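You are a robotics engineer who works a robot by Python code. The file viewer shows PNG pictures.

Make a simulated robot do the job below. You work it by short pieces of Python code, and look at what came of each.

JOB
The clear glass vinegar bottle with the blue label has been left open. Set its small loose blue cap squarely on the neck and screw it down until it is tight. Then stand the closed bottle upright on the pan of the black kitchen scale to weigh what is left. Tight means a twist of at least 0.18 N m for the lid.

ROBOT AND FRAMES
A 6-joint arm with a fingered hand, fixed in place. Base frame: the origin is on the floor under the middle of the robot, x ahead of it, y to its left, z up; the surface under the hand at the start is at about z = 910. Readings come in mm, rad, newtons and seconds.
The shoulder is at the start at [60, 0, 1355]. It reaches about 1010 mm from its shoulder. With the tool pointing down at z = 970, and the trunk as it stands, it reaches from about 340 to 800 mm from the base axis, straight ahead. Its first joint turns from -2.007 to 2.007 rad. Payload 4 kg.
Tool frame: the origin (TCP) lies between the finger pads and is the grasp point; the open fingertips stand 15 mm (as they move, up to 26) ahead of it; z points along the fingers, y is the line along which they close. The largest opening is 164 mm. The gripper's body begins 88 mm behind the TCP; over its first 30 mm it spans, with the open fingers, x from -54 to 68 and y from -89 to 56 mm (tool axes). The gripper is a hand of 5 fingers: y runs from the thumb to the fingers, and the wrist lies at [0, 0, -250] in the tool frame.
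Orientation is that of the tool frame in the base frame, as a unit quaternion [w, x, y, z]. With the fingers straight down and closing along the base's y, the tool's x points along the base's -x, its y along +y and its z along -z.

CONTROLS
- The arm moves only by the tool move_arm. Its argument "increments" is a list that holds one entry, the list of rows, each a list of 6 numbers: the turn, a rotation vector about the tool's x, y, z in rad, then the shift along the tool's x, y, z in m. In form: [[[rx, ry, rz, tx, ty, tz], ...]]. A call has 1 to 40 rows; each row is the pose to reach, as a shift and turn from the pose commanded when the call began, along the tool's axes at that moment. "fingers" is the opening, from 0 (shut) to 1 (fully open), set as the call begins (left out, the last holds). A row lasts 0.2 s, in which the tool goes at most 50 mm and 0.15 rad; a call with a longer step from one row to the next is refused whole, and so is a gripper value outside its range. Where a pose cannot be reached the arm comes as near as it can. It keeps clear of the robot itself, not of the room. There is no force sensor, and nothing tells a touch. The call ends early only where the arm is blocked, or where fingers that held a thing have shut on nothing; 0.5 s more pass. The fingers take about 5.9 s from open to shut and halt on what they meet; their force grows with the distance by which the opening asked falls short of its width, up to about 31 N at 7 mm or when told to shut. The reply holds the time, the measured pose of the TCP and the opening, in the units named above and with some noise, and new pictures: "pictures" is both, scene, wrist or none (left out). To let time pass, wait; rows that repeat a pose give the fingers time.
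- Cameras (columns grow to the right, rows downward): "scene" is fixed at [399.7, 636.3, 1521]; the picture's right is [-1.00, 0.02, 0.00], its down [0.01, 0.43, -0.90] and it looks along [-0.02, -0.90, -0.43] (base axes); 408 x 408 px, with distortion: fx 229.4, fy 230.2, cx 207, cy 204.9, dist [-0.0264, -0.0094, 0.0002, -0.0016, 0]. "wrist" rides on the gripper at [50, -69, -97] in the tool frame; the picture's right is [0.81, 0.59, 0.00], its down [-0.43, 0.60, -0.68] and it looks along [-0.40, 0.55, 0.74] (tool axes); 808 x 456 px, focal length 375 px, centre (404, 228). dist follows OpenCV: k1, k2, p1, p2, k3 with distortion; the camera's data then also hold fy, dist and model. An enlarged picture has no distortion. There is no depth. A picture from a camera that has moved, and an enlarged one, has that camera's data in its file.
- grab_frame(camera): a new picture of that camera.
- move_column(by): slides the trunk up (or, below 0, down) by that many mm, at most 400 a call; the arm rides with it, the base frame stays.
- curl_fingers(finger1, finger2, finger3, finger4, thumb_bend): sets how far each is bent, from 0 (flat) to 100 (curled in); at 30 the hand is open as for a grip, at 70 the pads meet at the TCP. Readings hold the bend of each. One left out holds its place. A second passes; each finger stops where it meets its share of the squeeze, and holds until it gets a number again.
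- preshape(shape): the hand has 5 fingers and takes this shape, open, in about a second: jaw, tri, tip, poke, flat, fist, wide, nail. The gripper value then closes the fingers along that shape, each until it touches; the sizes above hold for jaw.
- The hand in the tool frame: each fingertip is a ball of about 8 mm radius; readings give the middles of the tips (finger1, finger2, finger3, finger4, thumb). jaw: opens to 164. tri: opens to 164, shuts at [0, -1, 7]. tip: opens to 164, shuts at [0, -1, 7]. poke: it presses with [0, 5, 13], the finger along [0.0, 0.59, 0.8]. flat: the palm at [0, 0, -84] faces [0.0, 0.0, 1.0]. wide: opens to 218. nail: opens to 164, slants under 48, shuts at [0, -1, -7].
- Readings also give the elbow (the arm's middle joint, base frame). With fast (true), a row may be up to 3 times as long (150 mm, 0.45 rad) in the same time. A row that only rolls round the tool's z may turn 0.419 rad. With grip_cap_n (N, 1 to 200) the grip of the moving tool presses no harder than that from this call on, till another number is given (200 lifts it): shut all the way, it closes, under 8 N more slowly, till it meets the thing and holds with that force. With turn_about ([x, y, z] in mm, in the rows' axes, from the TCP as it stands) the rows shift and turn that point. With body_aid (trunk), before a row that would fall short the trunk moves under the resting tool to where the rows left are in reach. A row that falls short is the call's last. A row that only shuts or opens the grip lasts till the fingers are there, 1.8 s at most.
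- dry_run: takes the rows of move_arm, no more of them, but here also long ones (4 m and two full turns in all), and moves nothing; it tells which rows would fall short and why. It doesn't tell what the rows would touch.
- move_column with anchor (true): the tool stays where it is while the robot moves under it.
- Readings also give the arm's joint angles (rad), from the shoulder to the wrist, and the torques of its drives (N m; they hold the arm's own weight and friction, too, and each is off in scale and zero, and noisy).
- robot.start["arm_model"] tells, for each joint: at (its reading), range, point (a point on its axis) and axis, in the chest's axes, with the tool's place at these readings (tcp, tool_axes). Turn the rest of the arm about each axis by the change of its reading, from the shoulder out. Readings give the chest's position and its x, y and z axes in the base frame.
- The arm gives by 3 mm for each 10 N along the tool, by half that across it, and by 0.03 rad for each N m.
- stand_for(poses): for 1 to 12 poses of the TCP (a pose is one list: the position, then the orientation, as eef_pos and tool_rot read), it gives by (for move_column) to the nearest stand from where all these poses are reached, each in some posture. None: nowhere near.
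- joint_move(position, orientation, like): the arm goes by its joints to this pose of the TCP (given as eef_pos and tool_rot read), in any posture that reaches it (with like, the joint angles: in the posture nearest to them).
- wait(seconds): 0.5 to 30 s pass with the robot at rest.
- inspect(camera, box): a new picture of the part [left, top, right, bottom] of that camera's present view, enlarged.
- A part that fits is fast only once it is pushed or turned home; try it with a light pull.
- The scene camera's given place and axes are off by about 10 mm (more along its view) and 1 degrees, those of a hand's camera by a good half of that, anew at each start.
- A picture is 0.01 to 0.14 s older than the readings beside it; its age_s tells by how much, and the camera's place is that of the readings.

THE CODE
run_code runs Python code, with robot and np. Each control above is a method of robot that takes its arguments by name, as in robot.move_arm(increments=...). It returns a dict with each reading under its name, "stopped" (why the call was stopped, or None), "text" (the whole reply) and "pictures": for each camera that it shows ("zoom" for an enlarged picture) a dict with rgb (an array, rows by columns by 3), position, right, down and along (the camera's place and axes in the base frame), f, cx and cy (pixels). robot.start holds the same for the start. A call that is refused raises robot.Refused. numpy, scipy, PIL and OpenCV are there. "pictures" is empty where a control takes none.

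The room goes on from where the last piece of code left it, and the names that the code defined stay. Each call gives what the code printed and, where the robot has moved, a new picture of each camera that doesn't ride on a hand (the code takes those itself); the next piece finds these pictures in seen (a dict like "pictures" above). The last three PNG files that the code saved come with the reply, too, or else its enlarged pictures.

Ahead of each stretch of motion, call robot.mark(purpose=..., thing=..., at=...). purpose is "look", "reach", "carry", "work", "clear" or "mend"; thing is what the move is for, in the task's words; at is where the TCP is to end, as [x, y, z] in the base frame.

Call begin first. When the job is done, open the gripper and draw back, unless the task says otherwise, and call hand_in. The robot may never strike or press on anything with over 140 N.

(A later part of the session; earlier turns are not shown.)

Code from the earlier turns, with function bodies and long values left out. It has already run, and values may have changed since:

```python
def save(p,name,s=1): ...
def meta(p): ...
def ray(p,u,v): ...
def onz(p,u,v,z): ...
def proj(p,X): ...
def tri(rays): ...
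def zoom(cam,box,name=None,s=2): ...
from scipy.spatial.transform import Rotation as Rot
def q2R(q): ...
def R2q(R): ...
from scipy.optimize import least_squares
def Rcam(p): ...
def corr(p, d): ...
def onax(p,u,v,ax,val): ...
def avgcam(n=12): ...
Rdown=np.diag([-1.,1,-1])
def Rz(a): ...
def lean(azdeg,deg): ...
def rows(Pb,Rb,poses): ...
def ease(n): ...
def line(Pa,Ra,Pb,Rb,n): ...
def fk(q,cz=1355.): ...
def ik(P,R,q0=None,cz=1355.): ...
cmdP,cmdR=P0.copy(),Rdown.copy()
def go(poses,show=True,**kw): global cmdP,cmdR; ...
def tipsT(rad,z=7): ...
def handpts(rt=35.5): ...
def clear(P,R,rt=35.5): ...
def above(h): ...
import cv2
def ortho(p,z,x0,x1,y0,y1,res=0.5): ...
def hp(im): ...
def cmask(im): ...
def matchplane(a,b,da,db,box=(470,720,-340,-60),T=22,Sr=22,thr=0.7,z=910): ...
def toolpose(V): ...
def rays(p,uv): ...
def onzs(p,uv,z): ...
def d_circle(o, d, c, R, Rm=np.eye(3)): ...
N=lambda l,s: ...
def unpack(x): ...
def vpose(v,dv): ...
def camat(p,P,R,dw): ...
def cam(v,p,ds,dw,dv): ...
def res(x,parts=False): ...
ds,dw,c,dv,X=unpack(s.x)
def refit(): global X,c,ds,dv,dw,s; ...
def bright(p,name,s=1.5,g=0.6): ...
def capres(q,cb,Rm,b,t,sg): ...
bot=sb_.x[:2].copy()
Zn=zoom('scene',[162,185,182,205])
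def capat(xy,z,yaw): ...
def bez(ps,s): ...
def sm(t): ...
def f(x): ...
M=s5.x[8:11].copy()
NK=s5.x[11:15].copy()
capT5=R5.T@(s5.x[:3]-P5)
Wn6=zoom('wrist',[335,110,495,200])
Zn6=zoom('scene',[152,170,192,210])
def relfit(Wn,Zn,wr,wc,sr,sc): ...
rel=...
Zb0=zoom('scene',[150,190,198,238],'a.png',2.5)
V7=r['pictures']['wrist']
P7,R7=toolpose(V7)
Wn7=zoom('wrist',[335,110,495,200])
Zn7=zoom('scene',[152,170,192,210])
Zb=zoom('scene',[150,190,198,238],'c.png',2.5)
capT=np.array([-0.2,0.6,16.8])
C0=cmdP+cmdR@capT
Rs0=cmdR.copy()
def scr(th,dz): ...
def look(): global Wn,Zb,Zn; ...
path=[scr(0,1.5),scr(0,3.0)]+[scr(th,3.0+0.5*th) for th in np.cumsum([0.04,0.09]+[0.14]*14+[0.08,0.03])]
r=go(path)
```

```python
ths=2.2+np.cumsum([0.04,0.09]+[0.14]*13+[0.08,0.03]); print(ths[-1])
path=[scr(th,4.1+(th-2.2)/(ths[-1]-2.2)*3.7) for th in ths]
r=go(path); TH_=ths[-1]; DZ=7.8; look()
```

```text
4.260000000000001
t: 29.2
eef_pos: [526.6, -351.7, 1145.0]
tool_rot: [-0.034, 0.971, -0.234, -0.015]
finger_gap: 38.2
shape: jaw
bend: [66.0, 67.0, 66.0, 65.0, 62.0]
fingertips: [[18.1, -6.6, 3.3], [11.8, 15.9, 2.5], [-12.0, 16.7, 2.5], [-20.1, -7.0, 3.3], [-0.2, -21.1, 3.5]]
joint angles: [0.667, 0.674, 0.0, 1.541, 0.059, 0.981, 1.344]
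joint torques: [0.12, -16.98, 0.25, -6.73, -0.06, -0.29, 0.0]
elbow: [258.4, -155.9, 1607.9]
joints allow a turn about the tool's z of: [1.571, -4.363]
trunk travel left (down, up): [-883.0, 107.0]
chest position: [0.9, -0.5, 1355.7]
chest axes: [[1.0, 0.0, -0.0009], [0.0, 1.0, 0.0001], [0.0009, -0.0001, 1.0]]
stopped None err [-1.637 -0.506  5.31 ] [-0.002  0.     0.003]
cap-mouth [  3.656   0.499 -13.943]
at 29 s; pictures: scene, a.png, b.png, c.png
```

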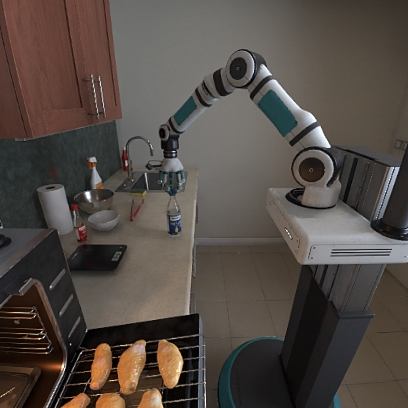

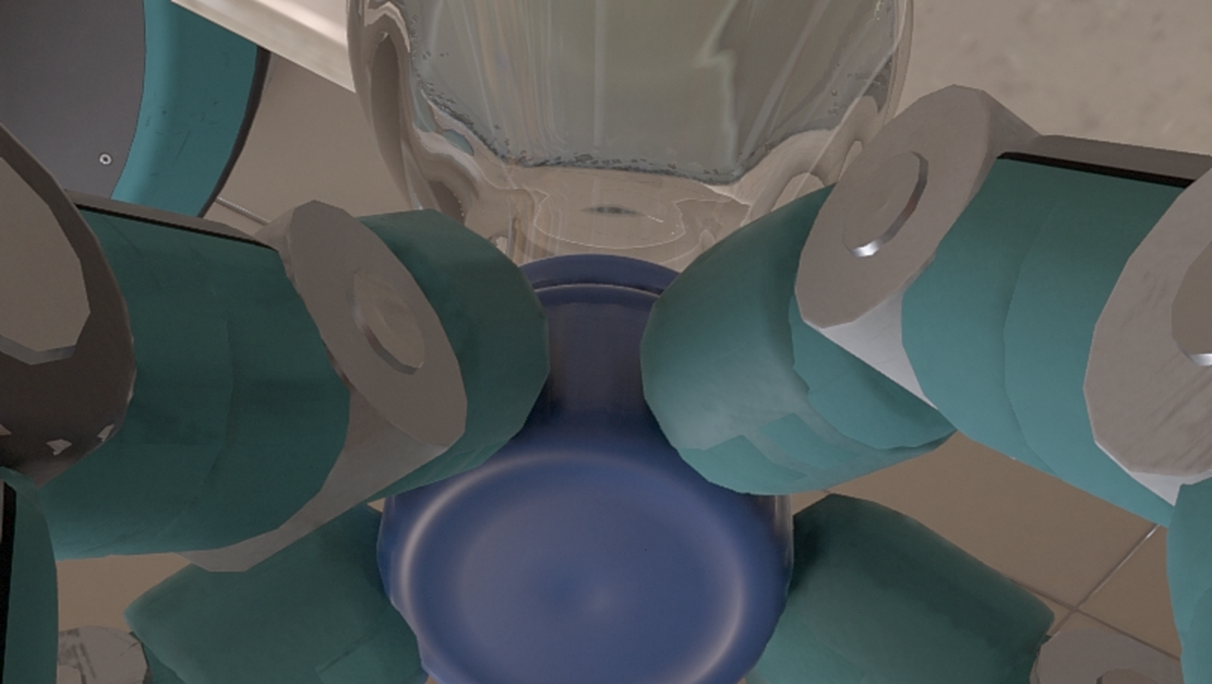

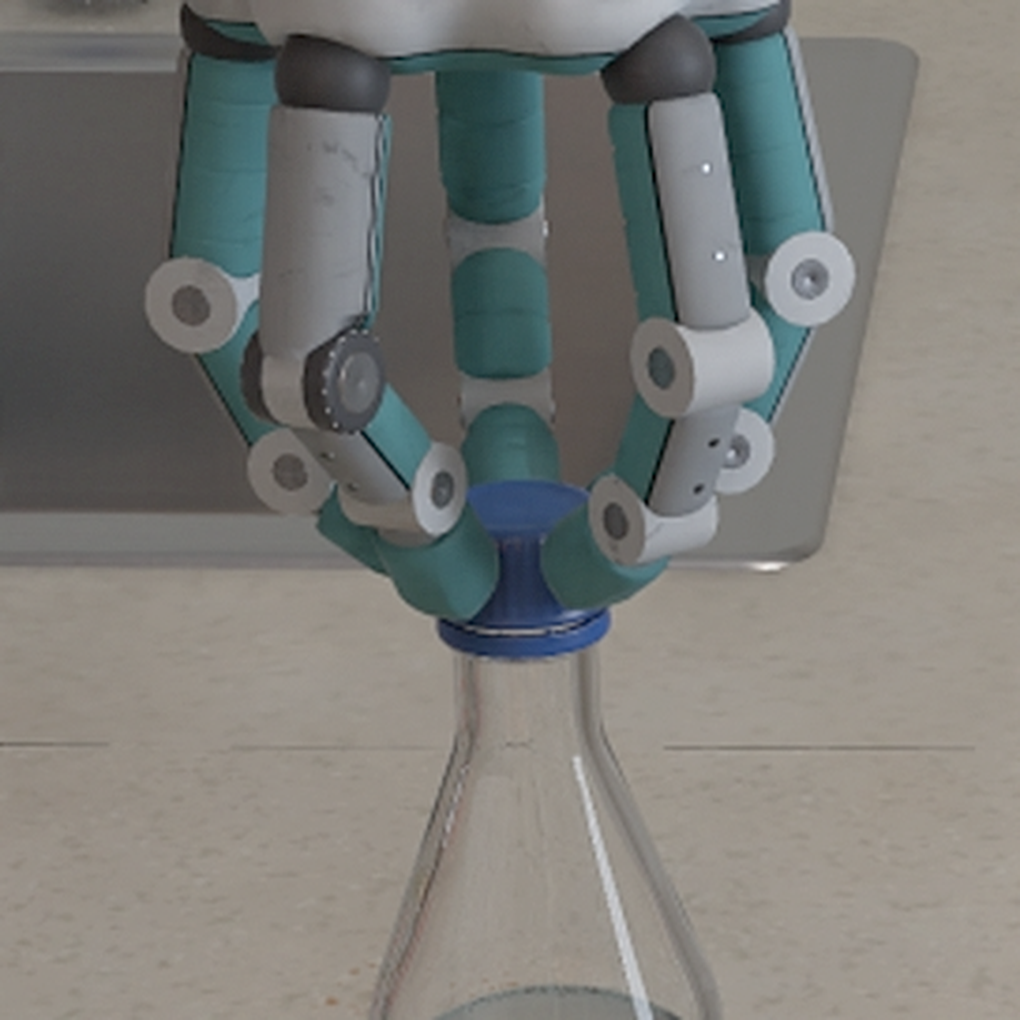

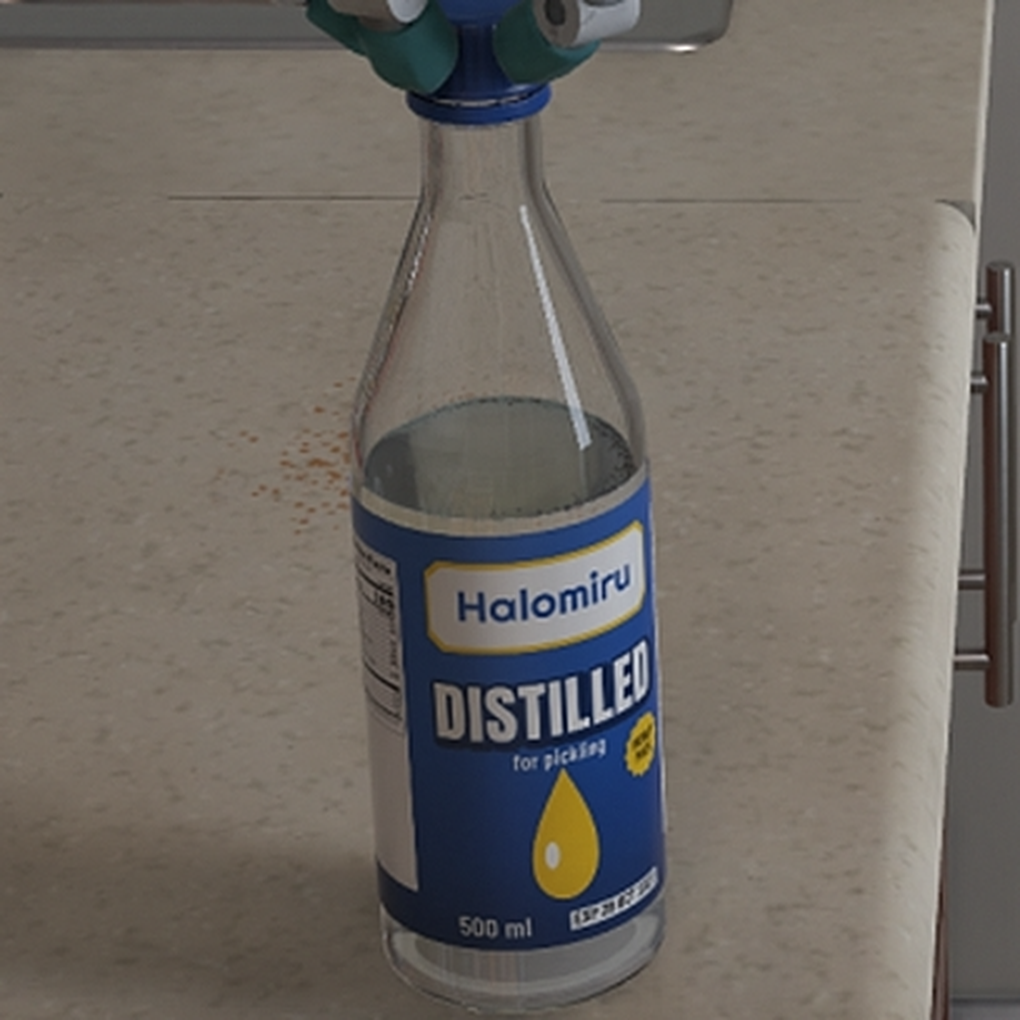

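```python
from scipy.ndimage import map_coordinates
def blue(p):
    f=np.asarray(p['rgb']).astype(float); return (f[...,2]-f[...,0])/(f.sum(2)+30)
def edge(im,p0,p1,sign):
    n=int(np.linalg.norm(np.subtract(p1,p0))*8); t=np.linspace(0,1,n); P=np.outer(1-t,p0)+np.outer(t,p1)
    v=map_coordinates(im,[P[:,1]-.5,P[:,0]-.5],order=3); g=np.gradient(v)*sign; i=g.argmax(); return P[i],g[i]
def botmeas(Z,pr=True):
    q=corr(Z,ds); b=cv2.GaussianBlur(blue(Z),(0,0),0.7); red=cv2.GaussianBlur(np.asarray(Z['rgb'])[...,0].astype(float),(0,0),0.7); out=[]
    for z,R in [(930.5,33.0),(1123.7,15.45)]:
        cc=np.r_[bot,z]
        for it in range(3):
            uv=[]
            for a in np.radians(np.arange(25,171,3)):
                X=cc+[R*np.cos(a),R*np.sin(a),0]; p=proj(q,X); t=proj(q,X+[-np.sin(a),np.cos(a),0])-p; nrm=np.array([-t[1],t[0]]); nrm/=np.linalg.norm(nrm); nrm*=np.sign(nrm[1])
                w=4 if it==0 else 2.2
                uv.append(edge(red,p-w*nrm,p+w*nrm,1)[0])
            s=least_squares(lambda x:d_circle(*rays(q,uv),np.r_[x,z],R)/0.15,cc[:2],loss='soft_l1'); cc=np.r_[s.x,z]
        out.append(cc[:2])
    f=np.asarray(Z['rgb']).astype(float); m=((f[...,0]>80)&(f[...,2]<f[...,0]*0.45)&(f[...,1]>f[...,0]*0.68)).astype(np.uint8); m[:296]=0
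    n,l,st_,ce=cv2.connectedComponentsWithStats(m); ang=np.nan
    if n>1:
        k=1+st_[1:,4].argmax(); o,d=ray(q,*(ce[k]+.5)); oc=o[:2]-out[0]; A=d[:2]@d[:2];B=oc@d[:2];t=(-B-np.sqrt(max(B*B-A*(oc@oc-33**2),0)))/A; v=oc+t*d[:2]; ang=np.degrees(np.arctan2(v[1],v[0]))
    if pr: print('base',out[0],'ring',out[1],'ring-base',out[1]-out[0],'label azimuth',round(ang,1))
    return out[0],out[1],ang
m0=botmeas(Zb0); m1=botmeas(Zb)
print((m1[1]-m1[0])-(m0[1]-m0[0]))
V=robot.grab_frame(camera='wrist')['pictures']['wrist']; bright(V,'a.png',1.5,0.8)
```

```text
base [ 526.649 -350.495] ring [ 526.48  -350.728] ring-base [-0.168 -0.233] label azimuth 126.6
base [ 526.686 -348.06 ] ring [ 527.357 -349.644] ring-base [ 0.671 -1.584] label azimuth 115.8
[ 0.839 -1.351]
at 29 s; pictures: a.png
```

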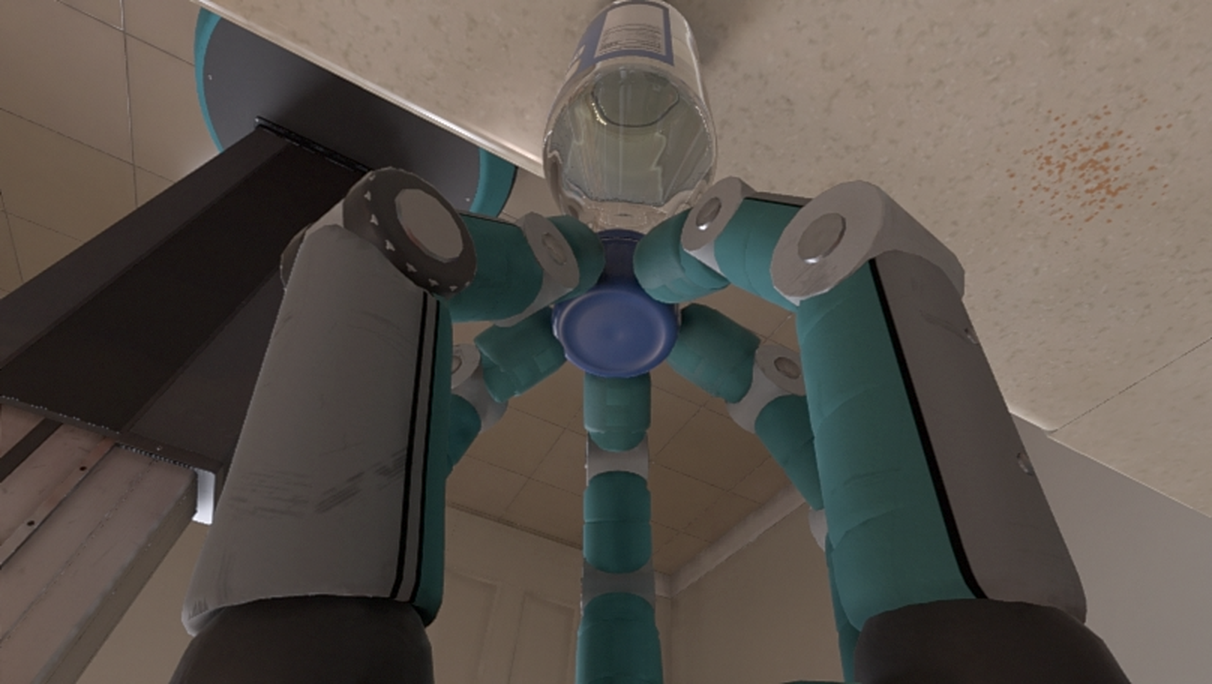

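```python
tl=np.array([0.84,-1.35,193]);tl/=np.linalg.norm(tl); Q=Rot.from_rotvec(np.cross(tl,[0,0,1])).as_matrix()
Rs0=Rz(TH_)@Q@Rz(-TH_)@Rs0; C0=C0+[-0.9,1.45,0]
path=[scr(TH_,9.5),scr(TH_+0.02,11.5)]+[scr(TH_+d,12.5+0.5*d) for d in [0.08,0.18,0.3,0.42,0.54,0.64,0.7]]
r=go(path); TH_+=0.7; DZ=12.85; look(); m2=botmeas(Zb)
```

```text
t: 31.4
eef_pos: [527.0, -350.0, 1145.1]
tool_rot: [-0.034, 0.834, -0.551, 0.004]
finger_gap: 38.6
shape: jaw
bend: [66.0, 66.0, 67.0, 66.0, 61.0]
fingertips: [[18.5, -8.2, 2.9], [12.2, 15.2, 1.7], [-9.8, 16.1, 2.0], [-18.8, -6.2, 1.9], [-0.2, -21.1, 3.5]]
joint angles: [0.674, 0.641, 0.0, 1.602, 0.086, 0.901, 2.011]
joint torques: [0.54, -12.45, 0.18, -2.59, -0.05, 0.27, 0.18]
elbow: [246.5, -152.8, 1618.7]
joints allow a turn about the tool's z of: [0.873, -4.887]
trunk travel left (down, up): [-883.0, 107.0]
chest position: [1.5, -0.1, 1354.5]
chest axes: [[1.0, 0.0, -0.0006], [0.0, 1.0, -0.0001], [0.0006, 0.0001, 1.0]]
stopped None err [ 0.332 -0.155 10.452] [-0.006 -0.007  0.008]
cap-mouth [  1.55    1.254 -15.877]
base [ 528.797 -348.847] ring [ 528.559 -349.327] ring-base [-0.238 -0.479] label azimuth 103.8
at 31 s; pictures: scene, a.png, b.png, c.png
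```

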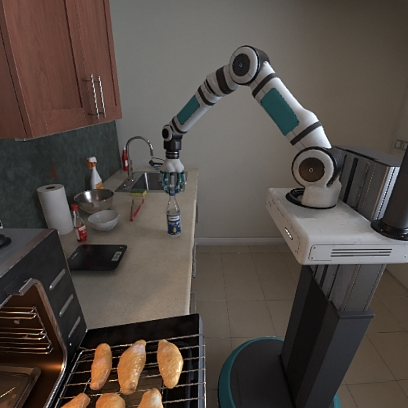

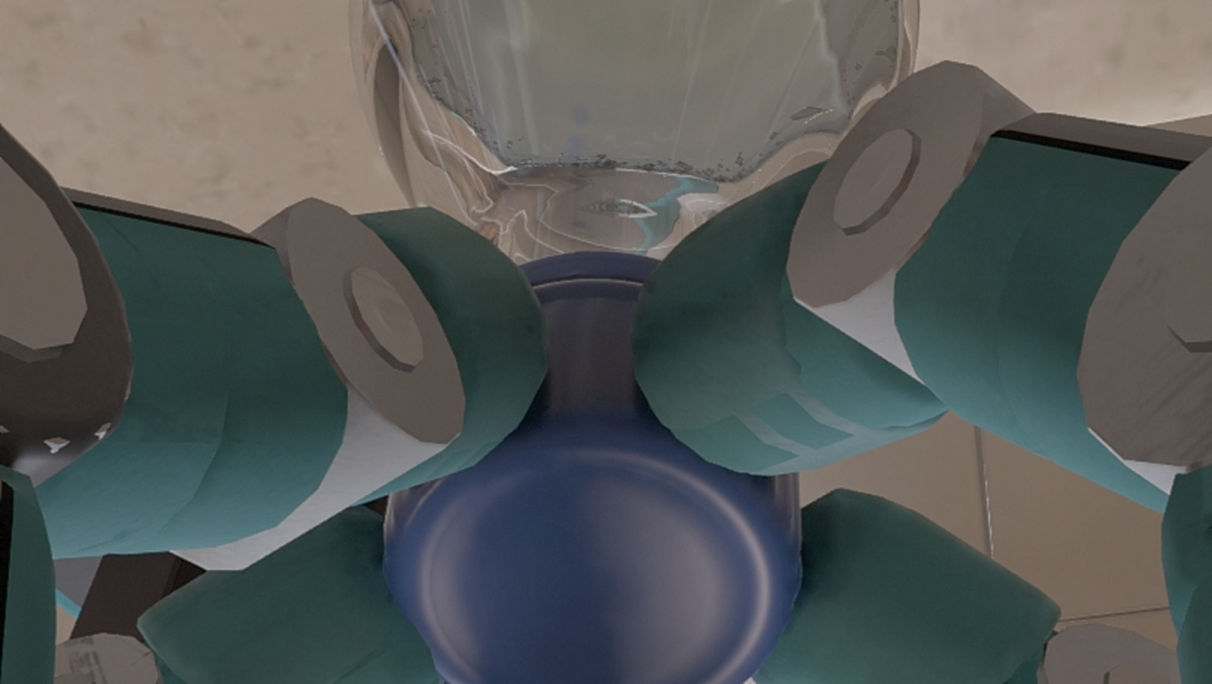

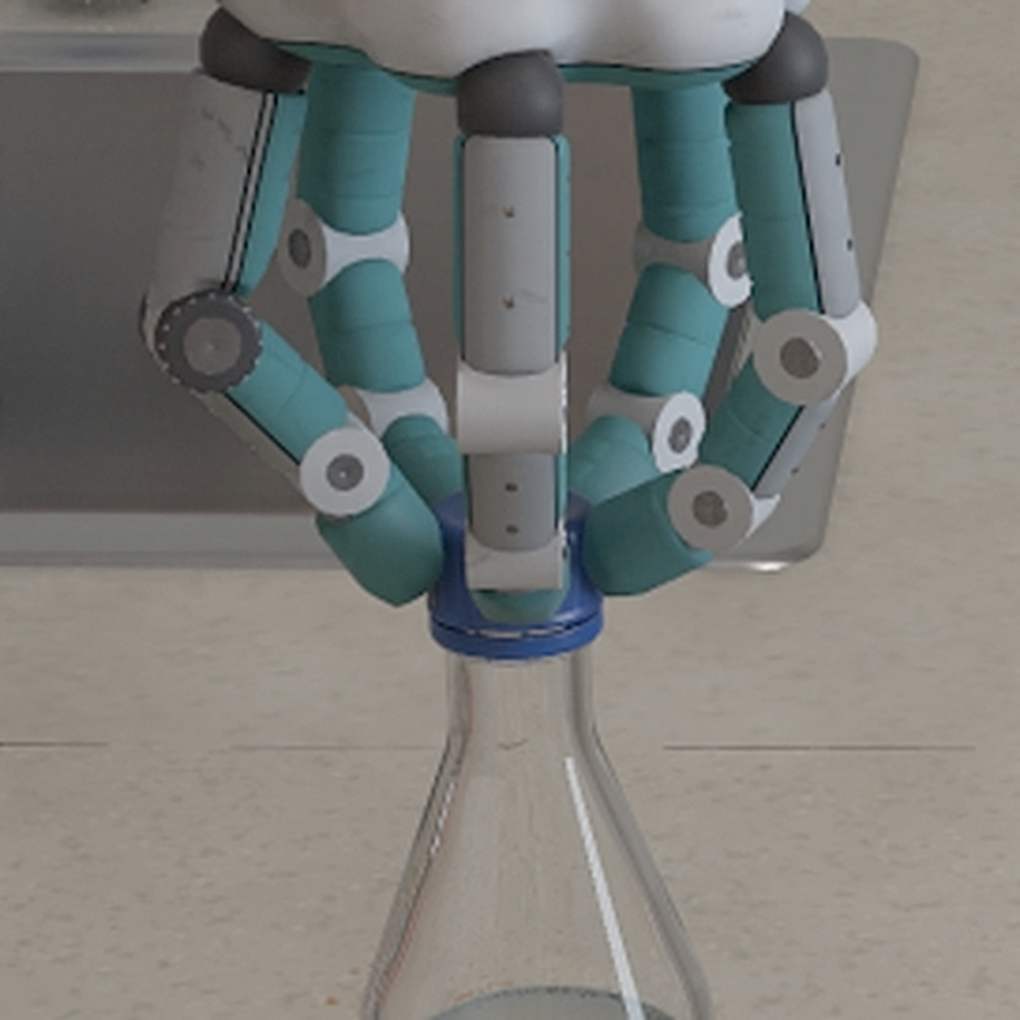

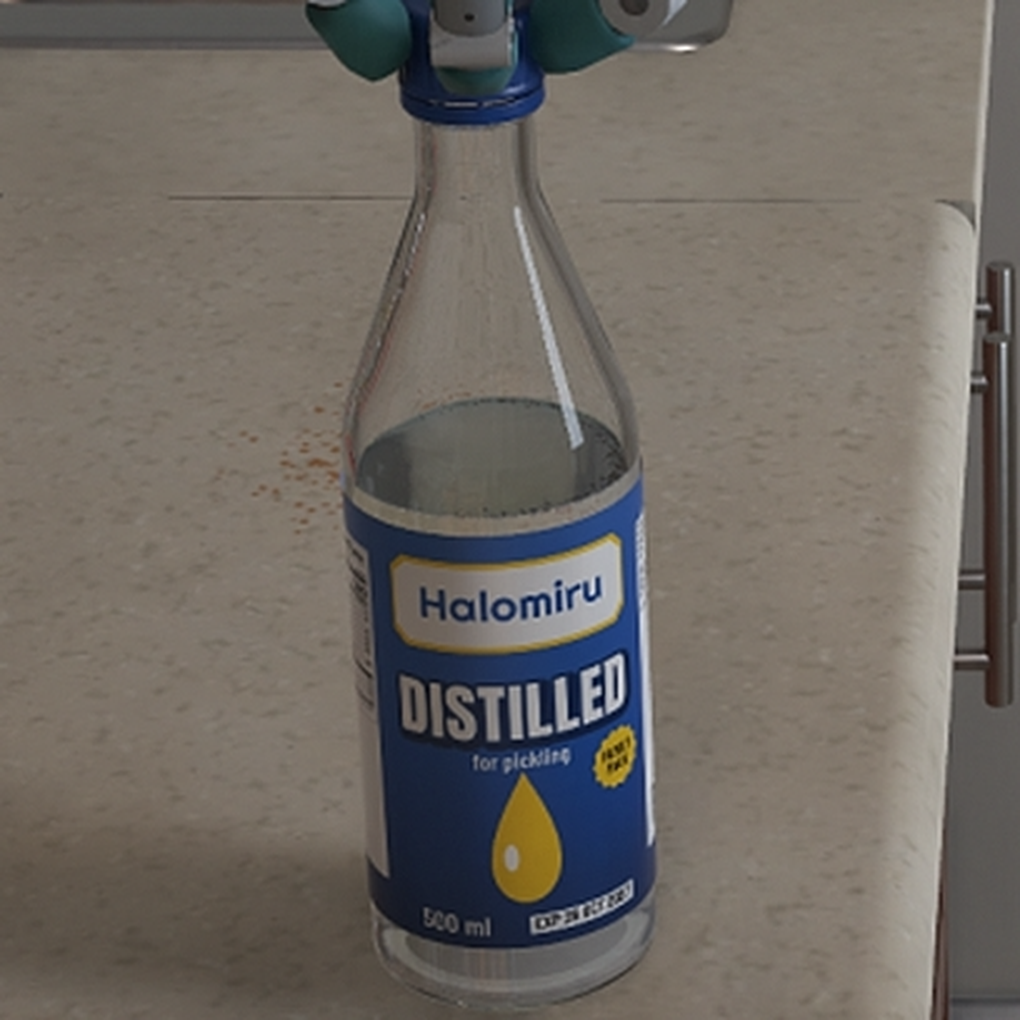

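```python
path=[scr(TH_+0.02,14.3)]+[scr(TH_+d,15.0) for d in [0.08,0.18,0.28,0.35]]
r=go(path); TH_+=0.35; DZ=15.0; look(); m3=botmeas(Zb)
```

```text
t: 32.8
eef_pos: [525.5, -350.1, 1142.9]
tool_rot: [-0.032, 0.725, -0.688, 0.011]
finger_gap: 38.3
shape: jaw
bend: [65.0, 66.0, 68.0, 67.0, 61.0]
fingertips: [[18.5, -11.2, 2.8], [16.0, 12.8, 1.5], [-6.3, 17.3, 0.6], [-17.6, -2.4, 2.1], [-0.2, -21.1, 3.5]]
joint angles: [0.672, 0.623, 0.0, 1.632, 0.082, 0.86, 2.363]
joint torques: [0.23, -9.67, 0.09, -0.55, -0.07, 0.56, 0.21]
elbow: [246.4, -147.3, 1618.7]
joints allow a turn about the tool's z of: [0.524, -5.236]
trunk travel left (down, up): [-883.0, 107.0]
chest position: [1.3, 0.1, 1354.5]
chest axes: [[1.0, 0.0, -0.0004], [0.0, 1.0, -0.0002], [0.0004, 0.0002, 1.0]]
stopped None err [-0.851 -0.311 10.402] [-0.011 -0.005  0.007]
cap-mouth [  2.005   1.621 -16.47 ]
base [ 528.419 -350.804] ring [ 528.16  -351.134] ring-base [-0.26  -0.329] label azimuth 96.8
at 33 s; pictures: scene, a.png, b.png, c.png
```

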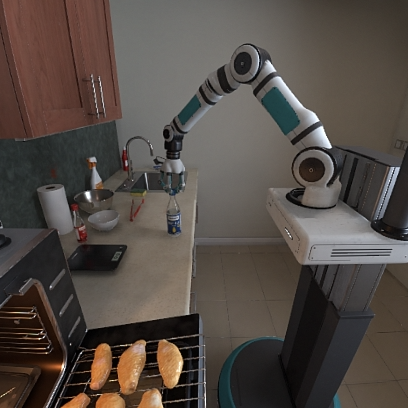

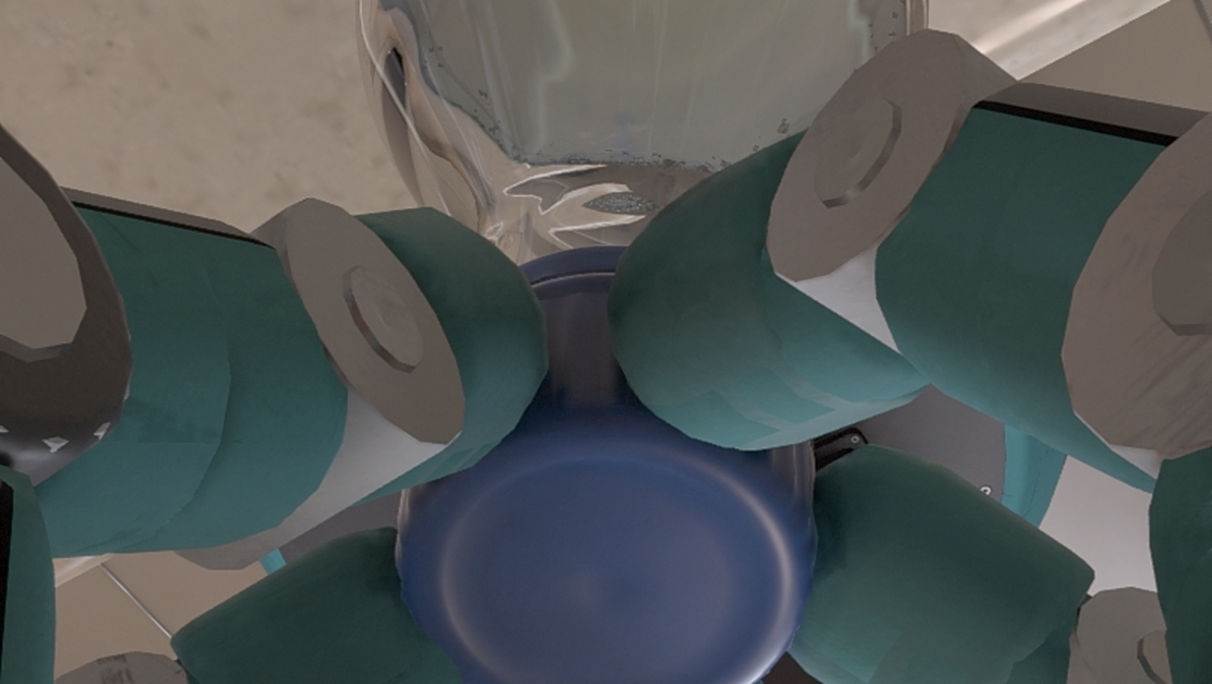

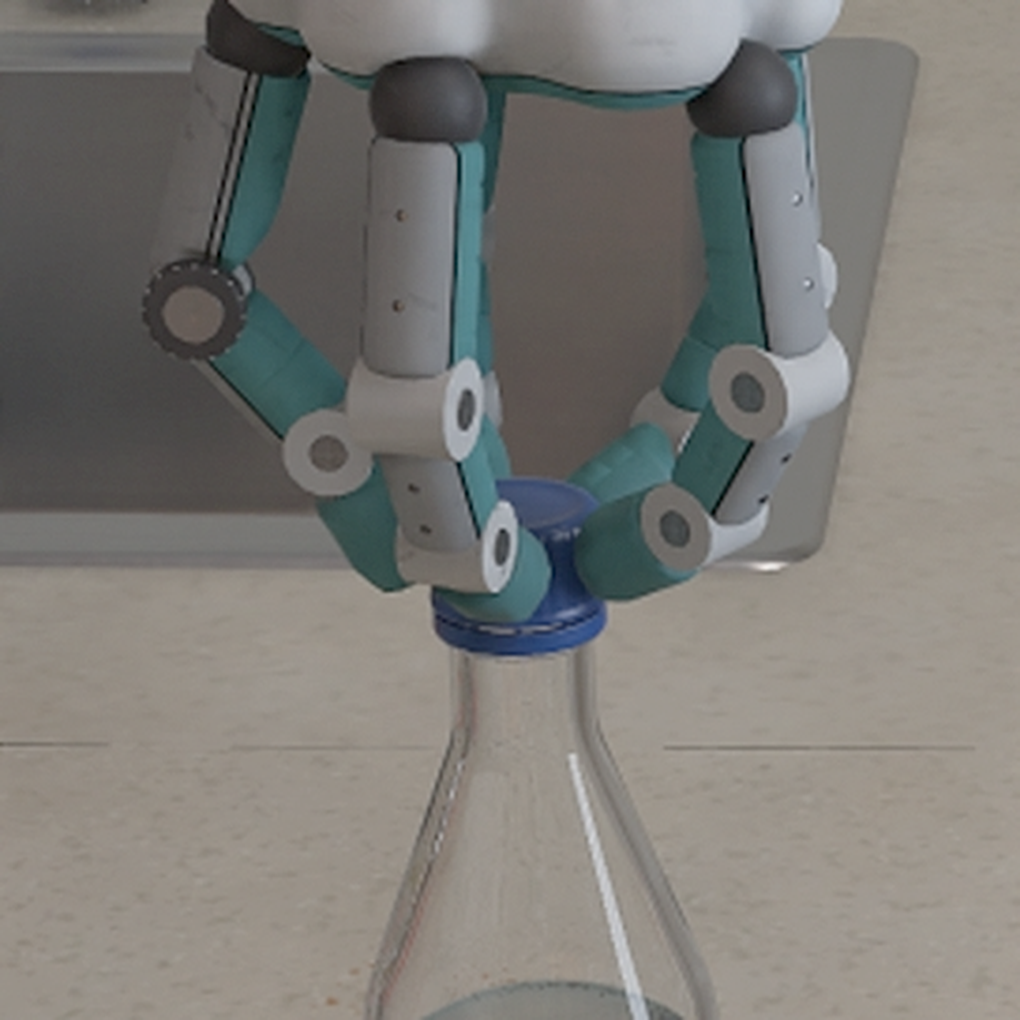

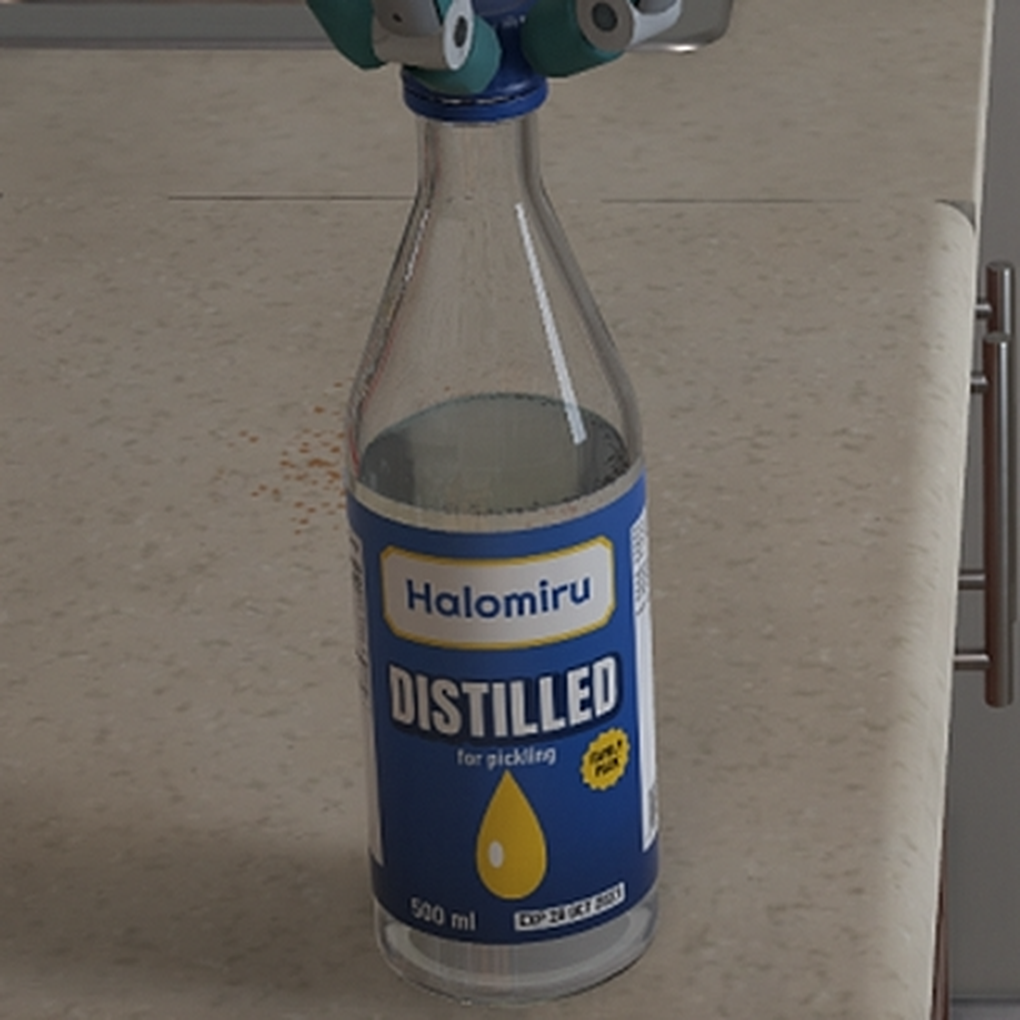

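```python
path=[scr(TH_+d,15.5) for d in [0.05,0.13,0.21,0.26]]
r=go(path); TH_+=0.26; DZ=15.5; look(); m4=botmeas(Zb)
```

```text
t: 33.9
eef_pos: [525.2, -350.5, 1142.7]
tool_rot: [0.032, -0.628, 0.777, -0.014]
finger_gap: 38.2
shape: jaw
bend: [65.0, 66.0, 69.0, 68.0, 61.0]
fingertips: [[19.5, -12.7, 3.4], [17.9, 10.7, 2.5], [-3.0, 18.1, 1.5], [-18.5, -0.9, 0.4], [-0.2, -21.1, 3.5]]
joint angles: [0.668, 0.616, 0.0, 1.646, 0.075, 0.838, 2.634]
joint torques: [-0.36, -9.27, 0.24, -1.3, 0.42, 0.66, 0.25]
elbow: [244.7, -146.6, 1622.6]
joints allow a turn about the tool's z of: [0.349, -5.585]
trunk travel left (down, up): [-883.0, 107.0]
chest position: [1.0, -0.2, 1354.5]
chest axes: [[1.0, -0.0001, -0.0002], [0.0001, 1.0, -0.0001], [0.0002, 0.0001, 1.0]]
stopped None err [-0.938 -0.821 10.702] [-0.008 -0.004  0.003]
cap-mouth [  1.177   0.127 -15.842]
base [ 527.218 -352.514] ring [ 527.111 -352.654] ring-base [-0.107 -0.141] label azimuth 88.8
at 34 s; pictures: scene, a.png, b.png, c.png
```

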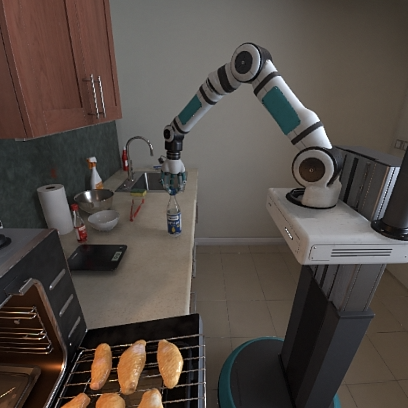

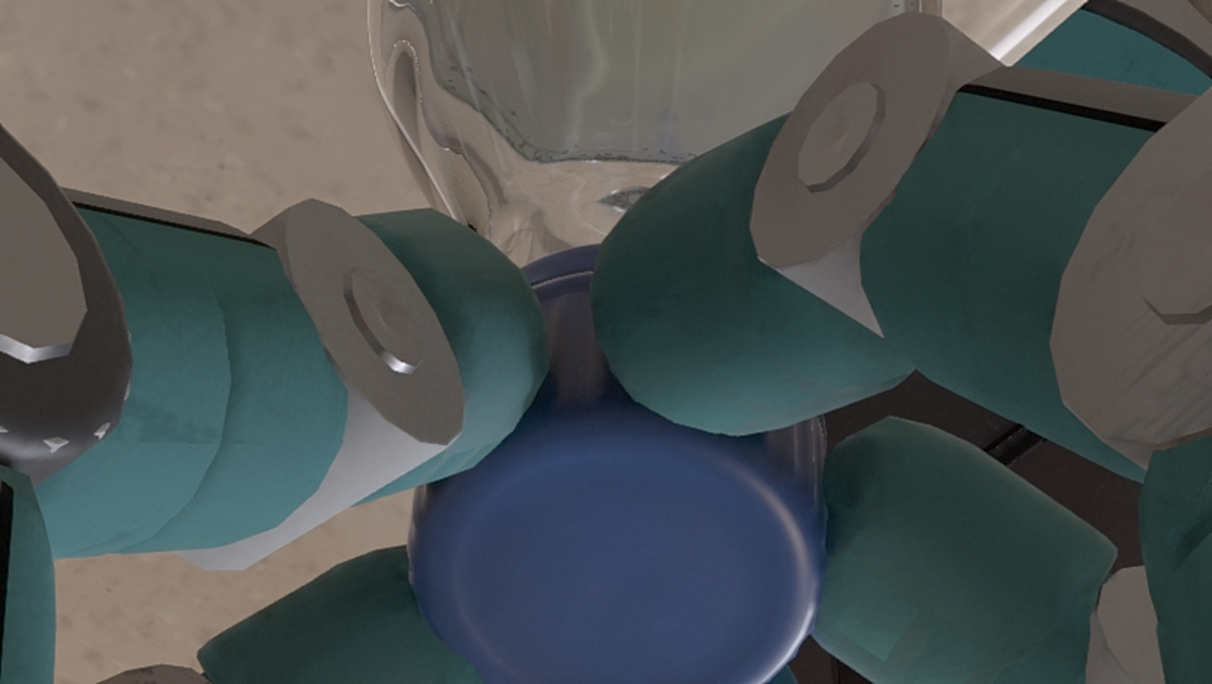

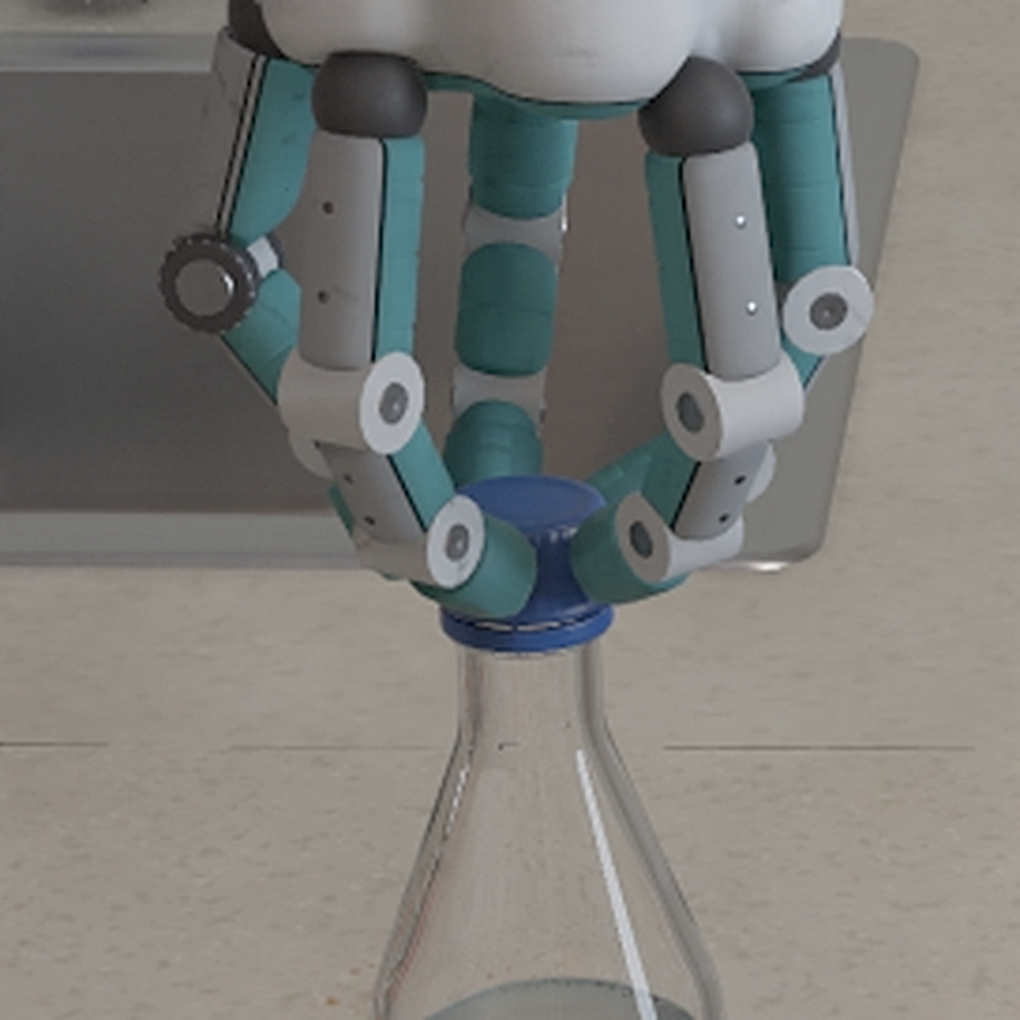

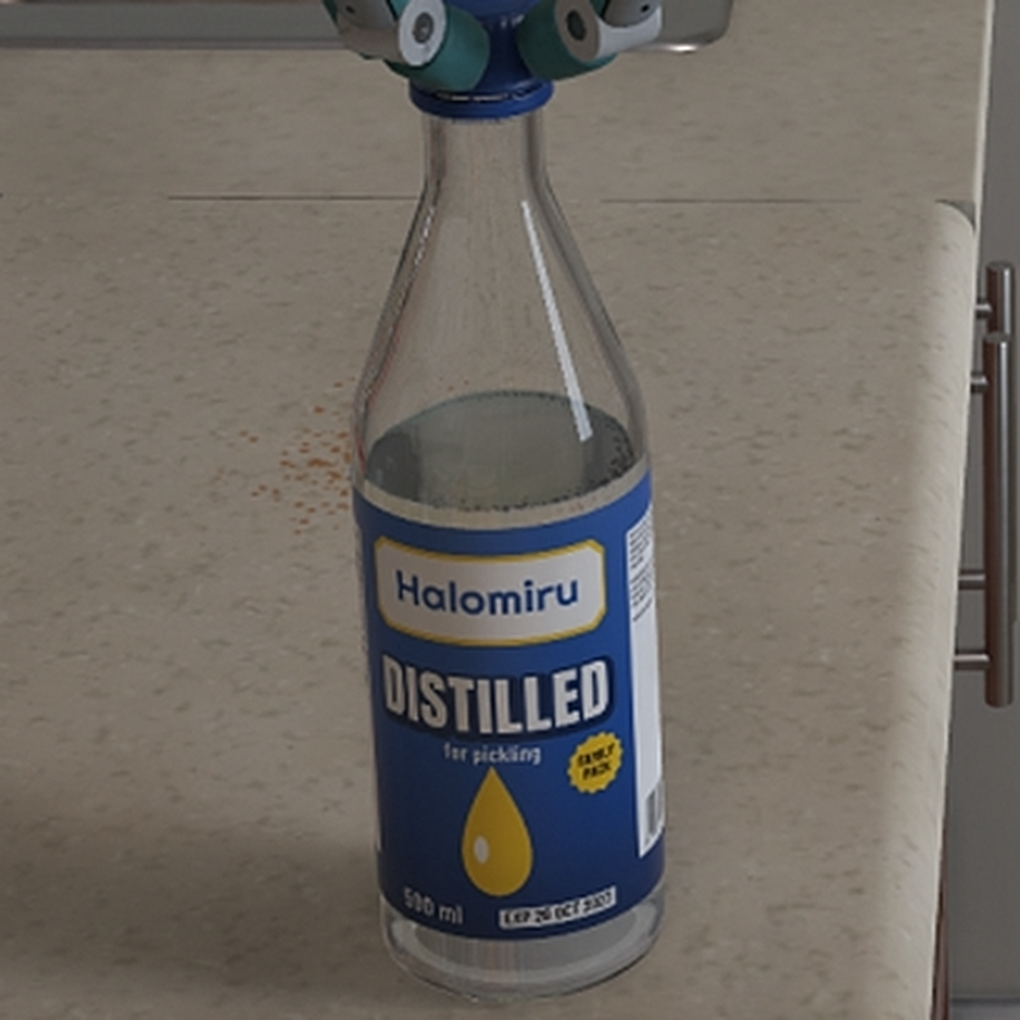

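```python
path=[scr(TH_+0.01,17.5),scr(TH_+0.05,18.8)]+[scr(TH_+d,19.0) for d in [0.13,0.21,0.25]]
r=go(path); TH_+=0.25; DZ=19.0; look(); m5=botmeas(Zb)
```

```text
t: 35.2
eef_pos: [527.0, -350.3, 1141.3]
tool_rot: [0.03, -0.529, 0.848, -0.019]
finger_gap: 38.2
shape: jaw
bend: [66.0, 67.0, 70.0, 69.0, 61.0]
fingertips: [[16.0, -16.4, 1.9], [21.1, 8.0, 0.9], [0.2, 18.7, -0.6], [-17.0, 2.9, 1.3], [-0.2, -21.1, 3.5]]
joint angles: [0.663, 0.611, 0.0, 1.658, 0.058, 0.817, 2.896]
joint torques: [-0.27, -7.67, 0.12, -0.13, 0.17, 0.36, 0.11]
elbow: [246.5, -143.1, 1623.9]
joints allow a turn about the tool's z of: [0.0, -5.76]
trunk travel left (down, up): [-883.0, 107.0]
chest position: [0.3, 0.5, 1355.4]
chest axes: [[1.0, 0.0001, 0.0], [-0.0001, 1.0, -0.0004], [0.0, 0.0004, 1.0]]
stopped None err [ 1.033 -0.776 12.802] [-0.01  -0.003  0.009]
cap-mouth [  1.636   1.787 -18.484]
base [ 527.074 -352.601] ring [ 526.905 -352.839] ring-base [-0.169 -0.238] label azimuth 87.9
at 35 s; pictures: scene, a.png, b.png, c.png
```

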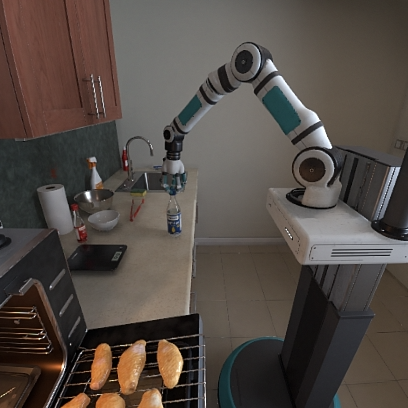

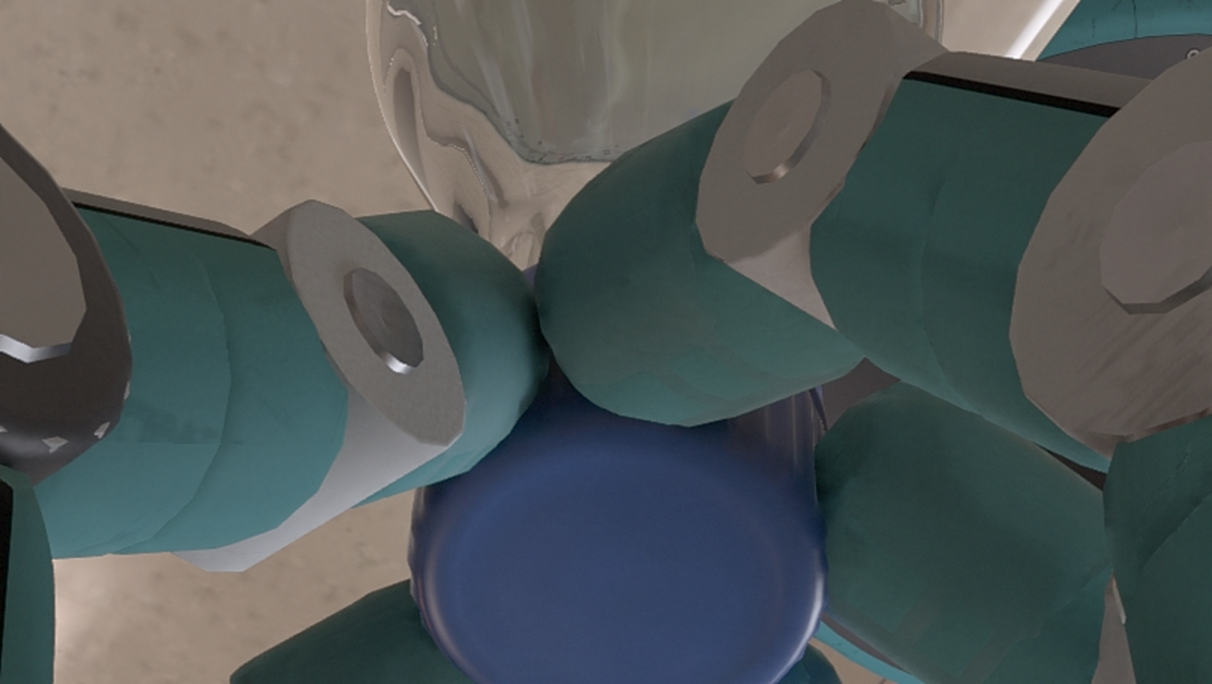

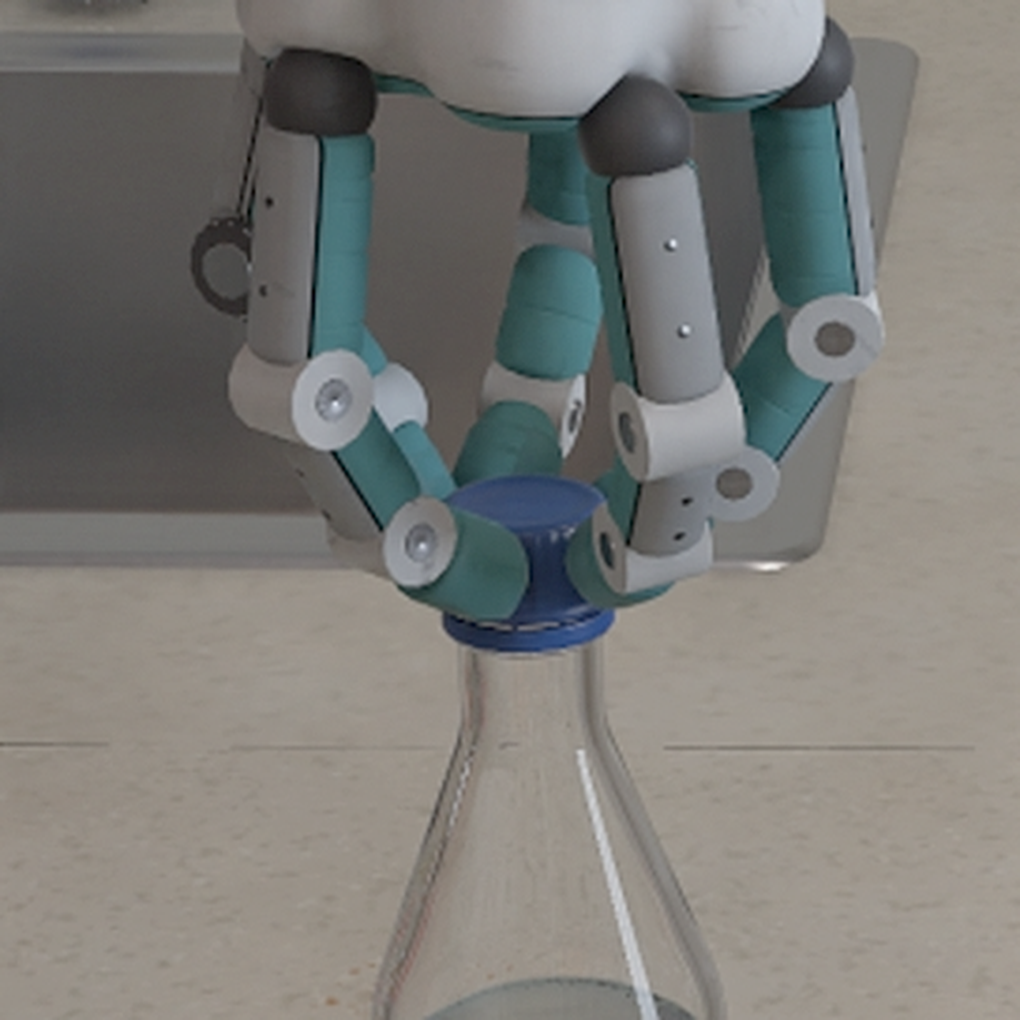

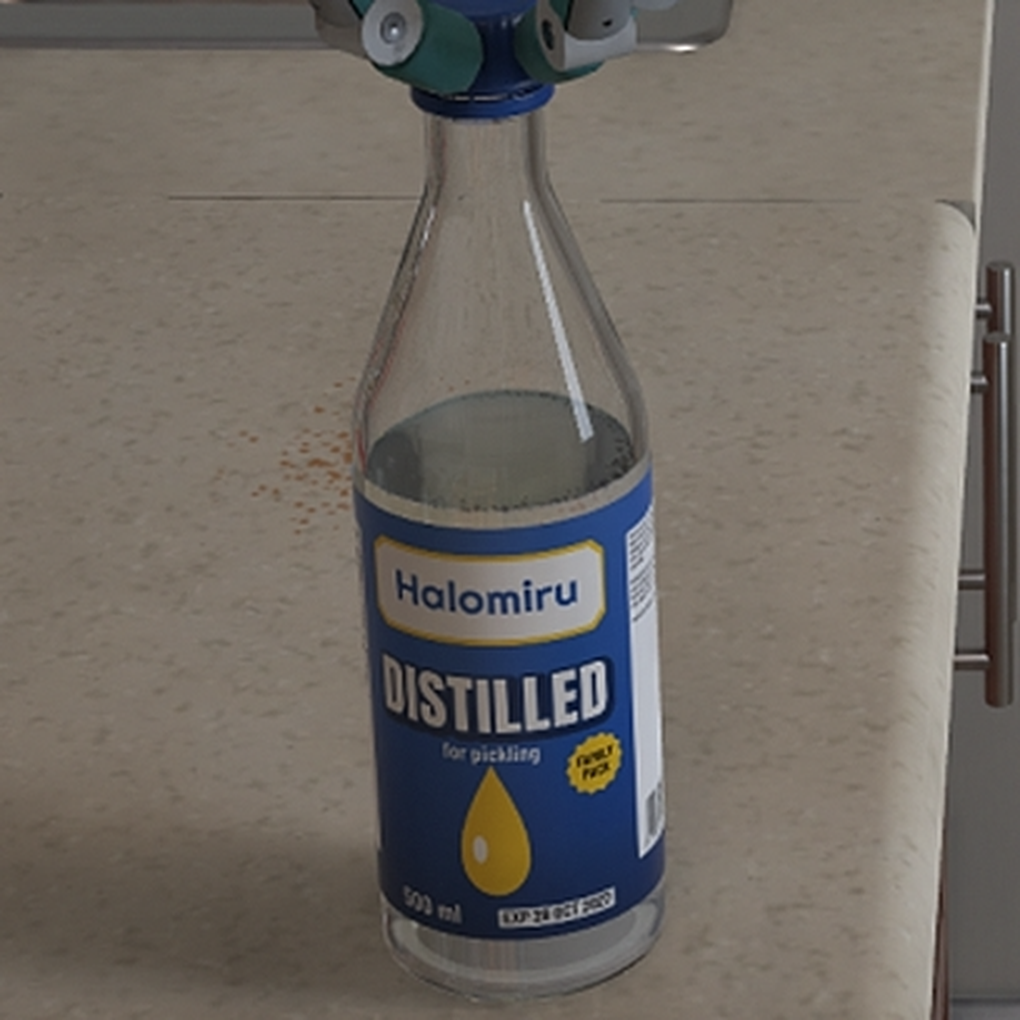

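```python
print('C0',C0)
bc=C0[:2]-[-0.9,1.45]+(m5[0]-m0[0]); print(bc)
def straight(z,j7): return np.r_[bc,z],Rz(-2.214-j7)@Rdown
Pp,Rp=straight(1069,2.0); print(ik(Pp,Rp,r['joint angles'])[0])
robot.mark(purpose='reach',thing='blue cap (palm on its top, for the final twist)',at=[float(v) for v in straight(1063,2.0)[0]])
r=go([scr(TH_,16),scr(TH_,10),scr(TH_,6.5)]); look(); m6=botmeas(Zb)
```

```text
C0 [ 526.667 -348.919 1130.712]
[ 527.992 -352.475]
[ 0.647  0.771 -0.     1.594 -0.001  0.778  1.997]
t: 36.2
eef_pos: [524.9, -348.6, 1143.1]
tool_rot: [0.031, -0.526, 0.85, -0.016]
finger_gap: 37.8
shape: jaw
bend: [66.0, 67.0, 69.0, 69.0, 61.0]
fingertips: [[17.6, -15.1, 1.5], [19.9, 8.6, 2.3], [0.2, 18.7, -0.6], [-17.6, 2.6, 1.4], [-0.2, -21.1, 3.5]]
joint angles: [0.663, 0.6, 0.0, 1.669, 0.063, 0.82, 2.899]
joint torques: [0.18, -20.69, 0.23, -8.37, 0.45, 0.1, 0.02]
elbow: [243.7, -141.8, 1623.4]
joints allow a turn about the tool's z of: [0.0, -5.76]
trunk travel left (down, up): [-883.0, 107.0]
chest position: [1.5, -1.0, 1355.1]
chest axes: [[1.0, 0.0, -0.0014], [0.0, 1.0, 0.0007], [0.0014, -0.0007, 1.0]]
stopped None err [-1.067  0.924  2.102] [-0.004 -0.001  0.002]
cap-mouth [ -0.349   1.757 -15.763]
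base [ 526.306 -352.736] ring [ 525.853 -351.664] ring-base [-0.453  1.072] label azimuth 85.7
at 36 s; pictures: scene, a.png, b.png, c.png
```

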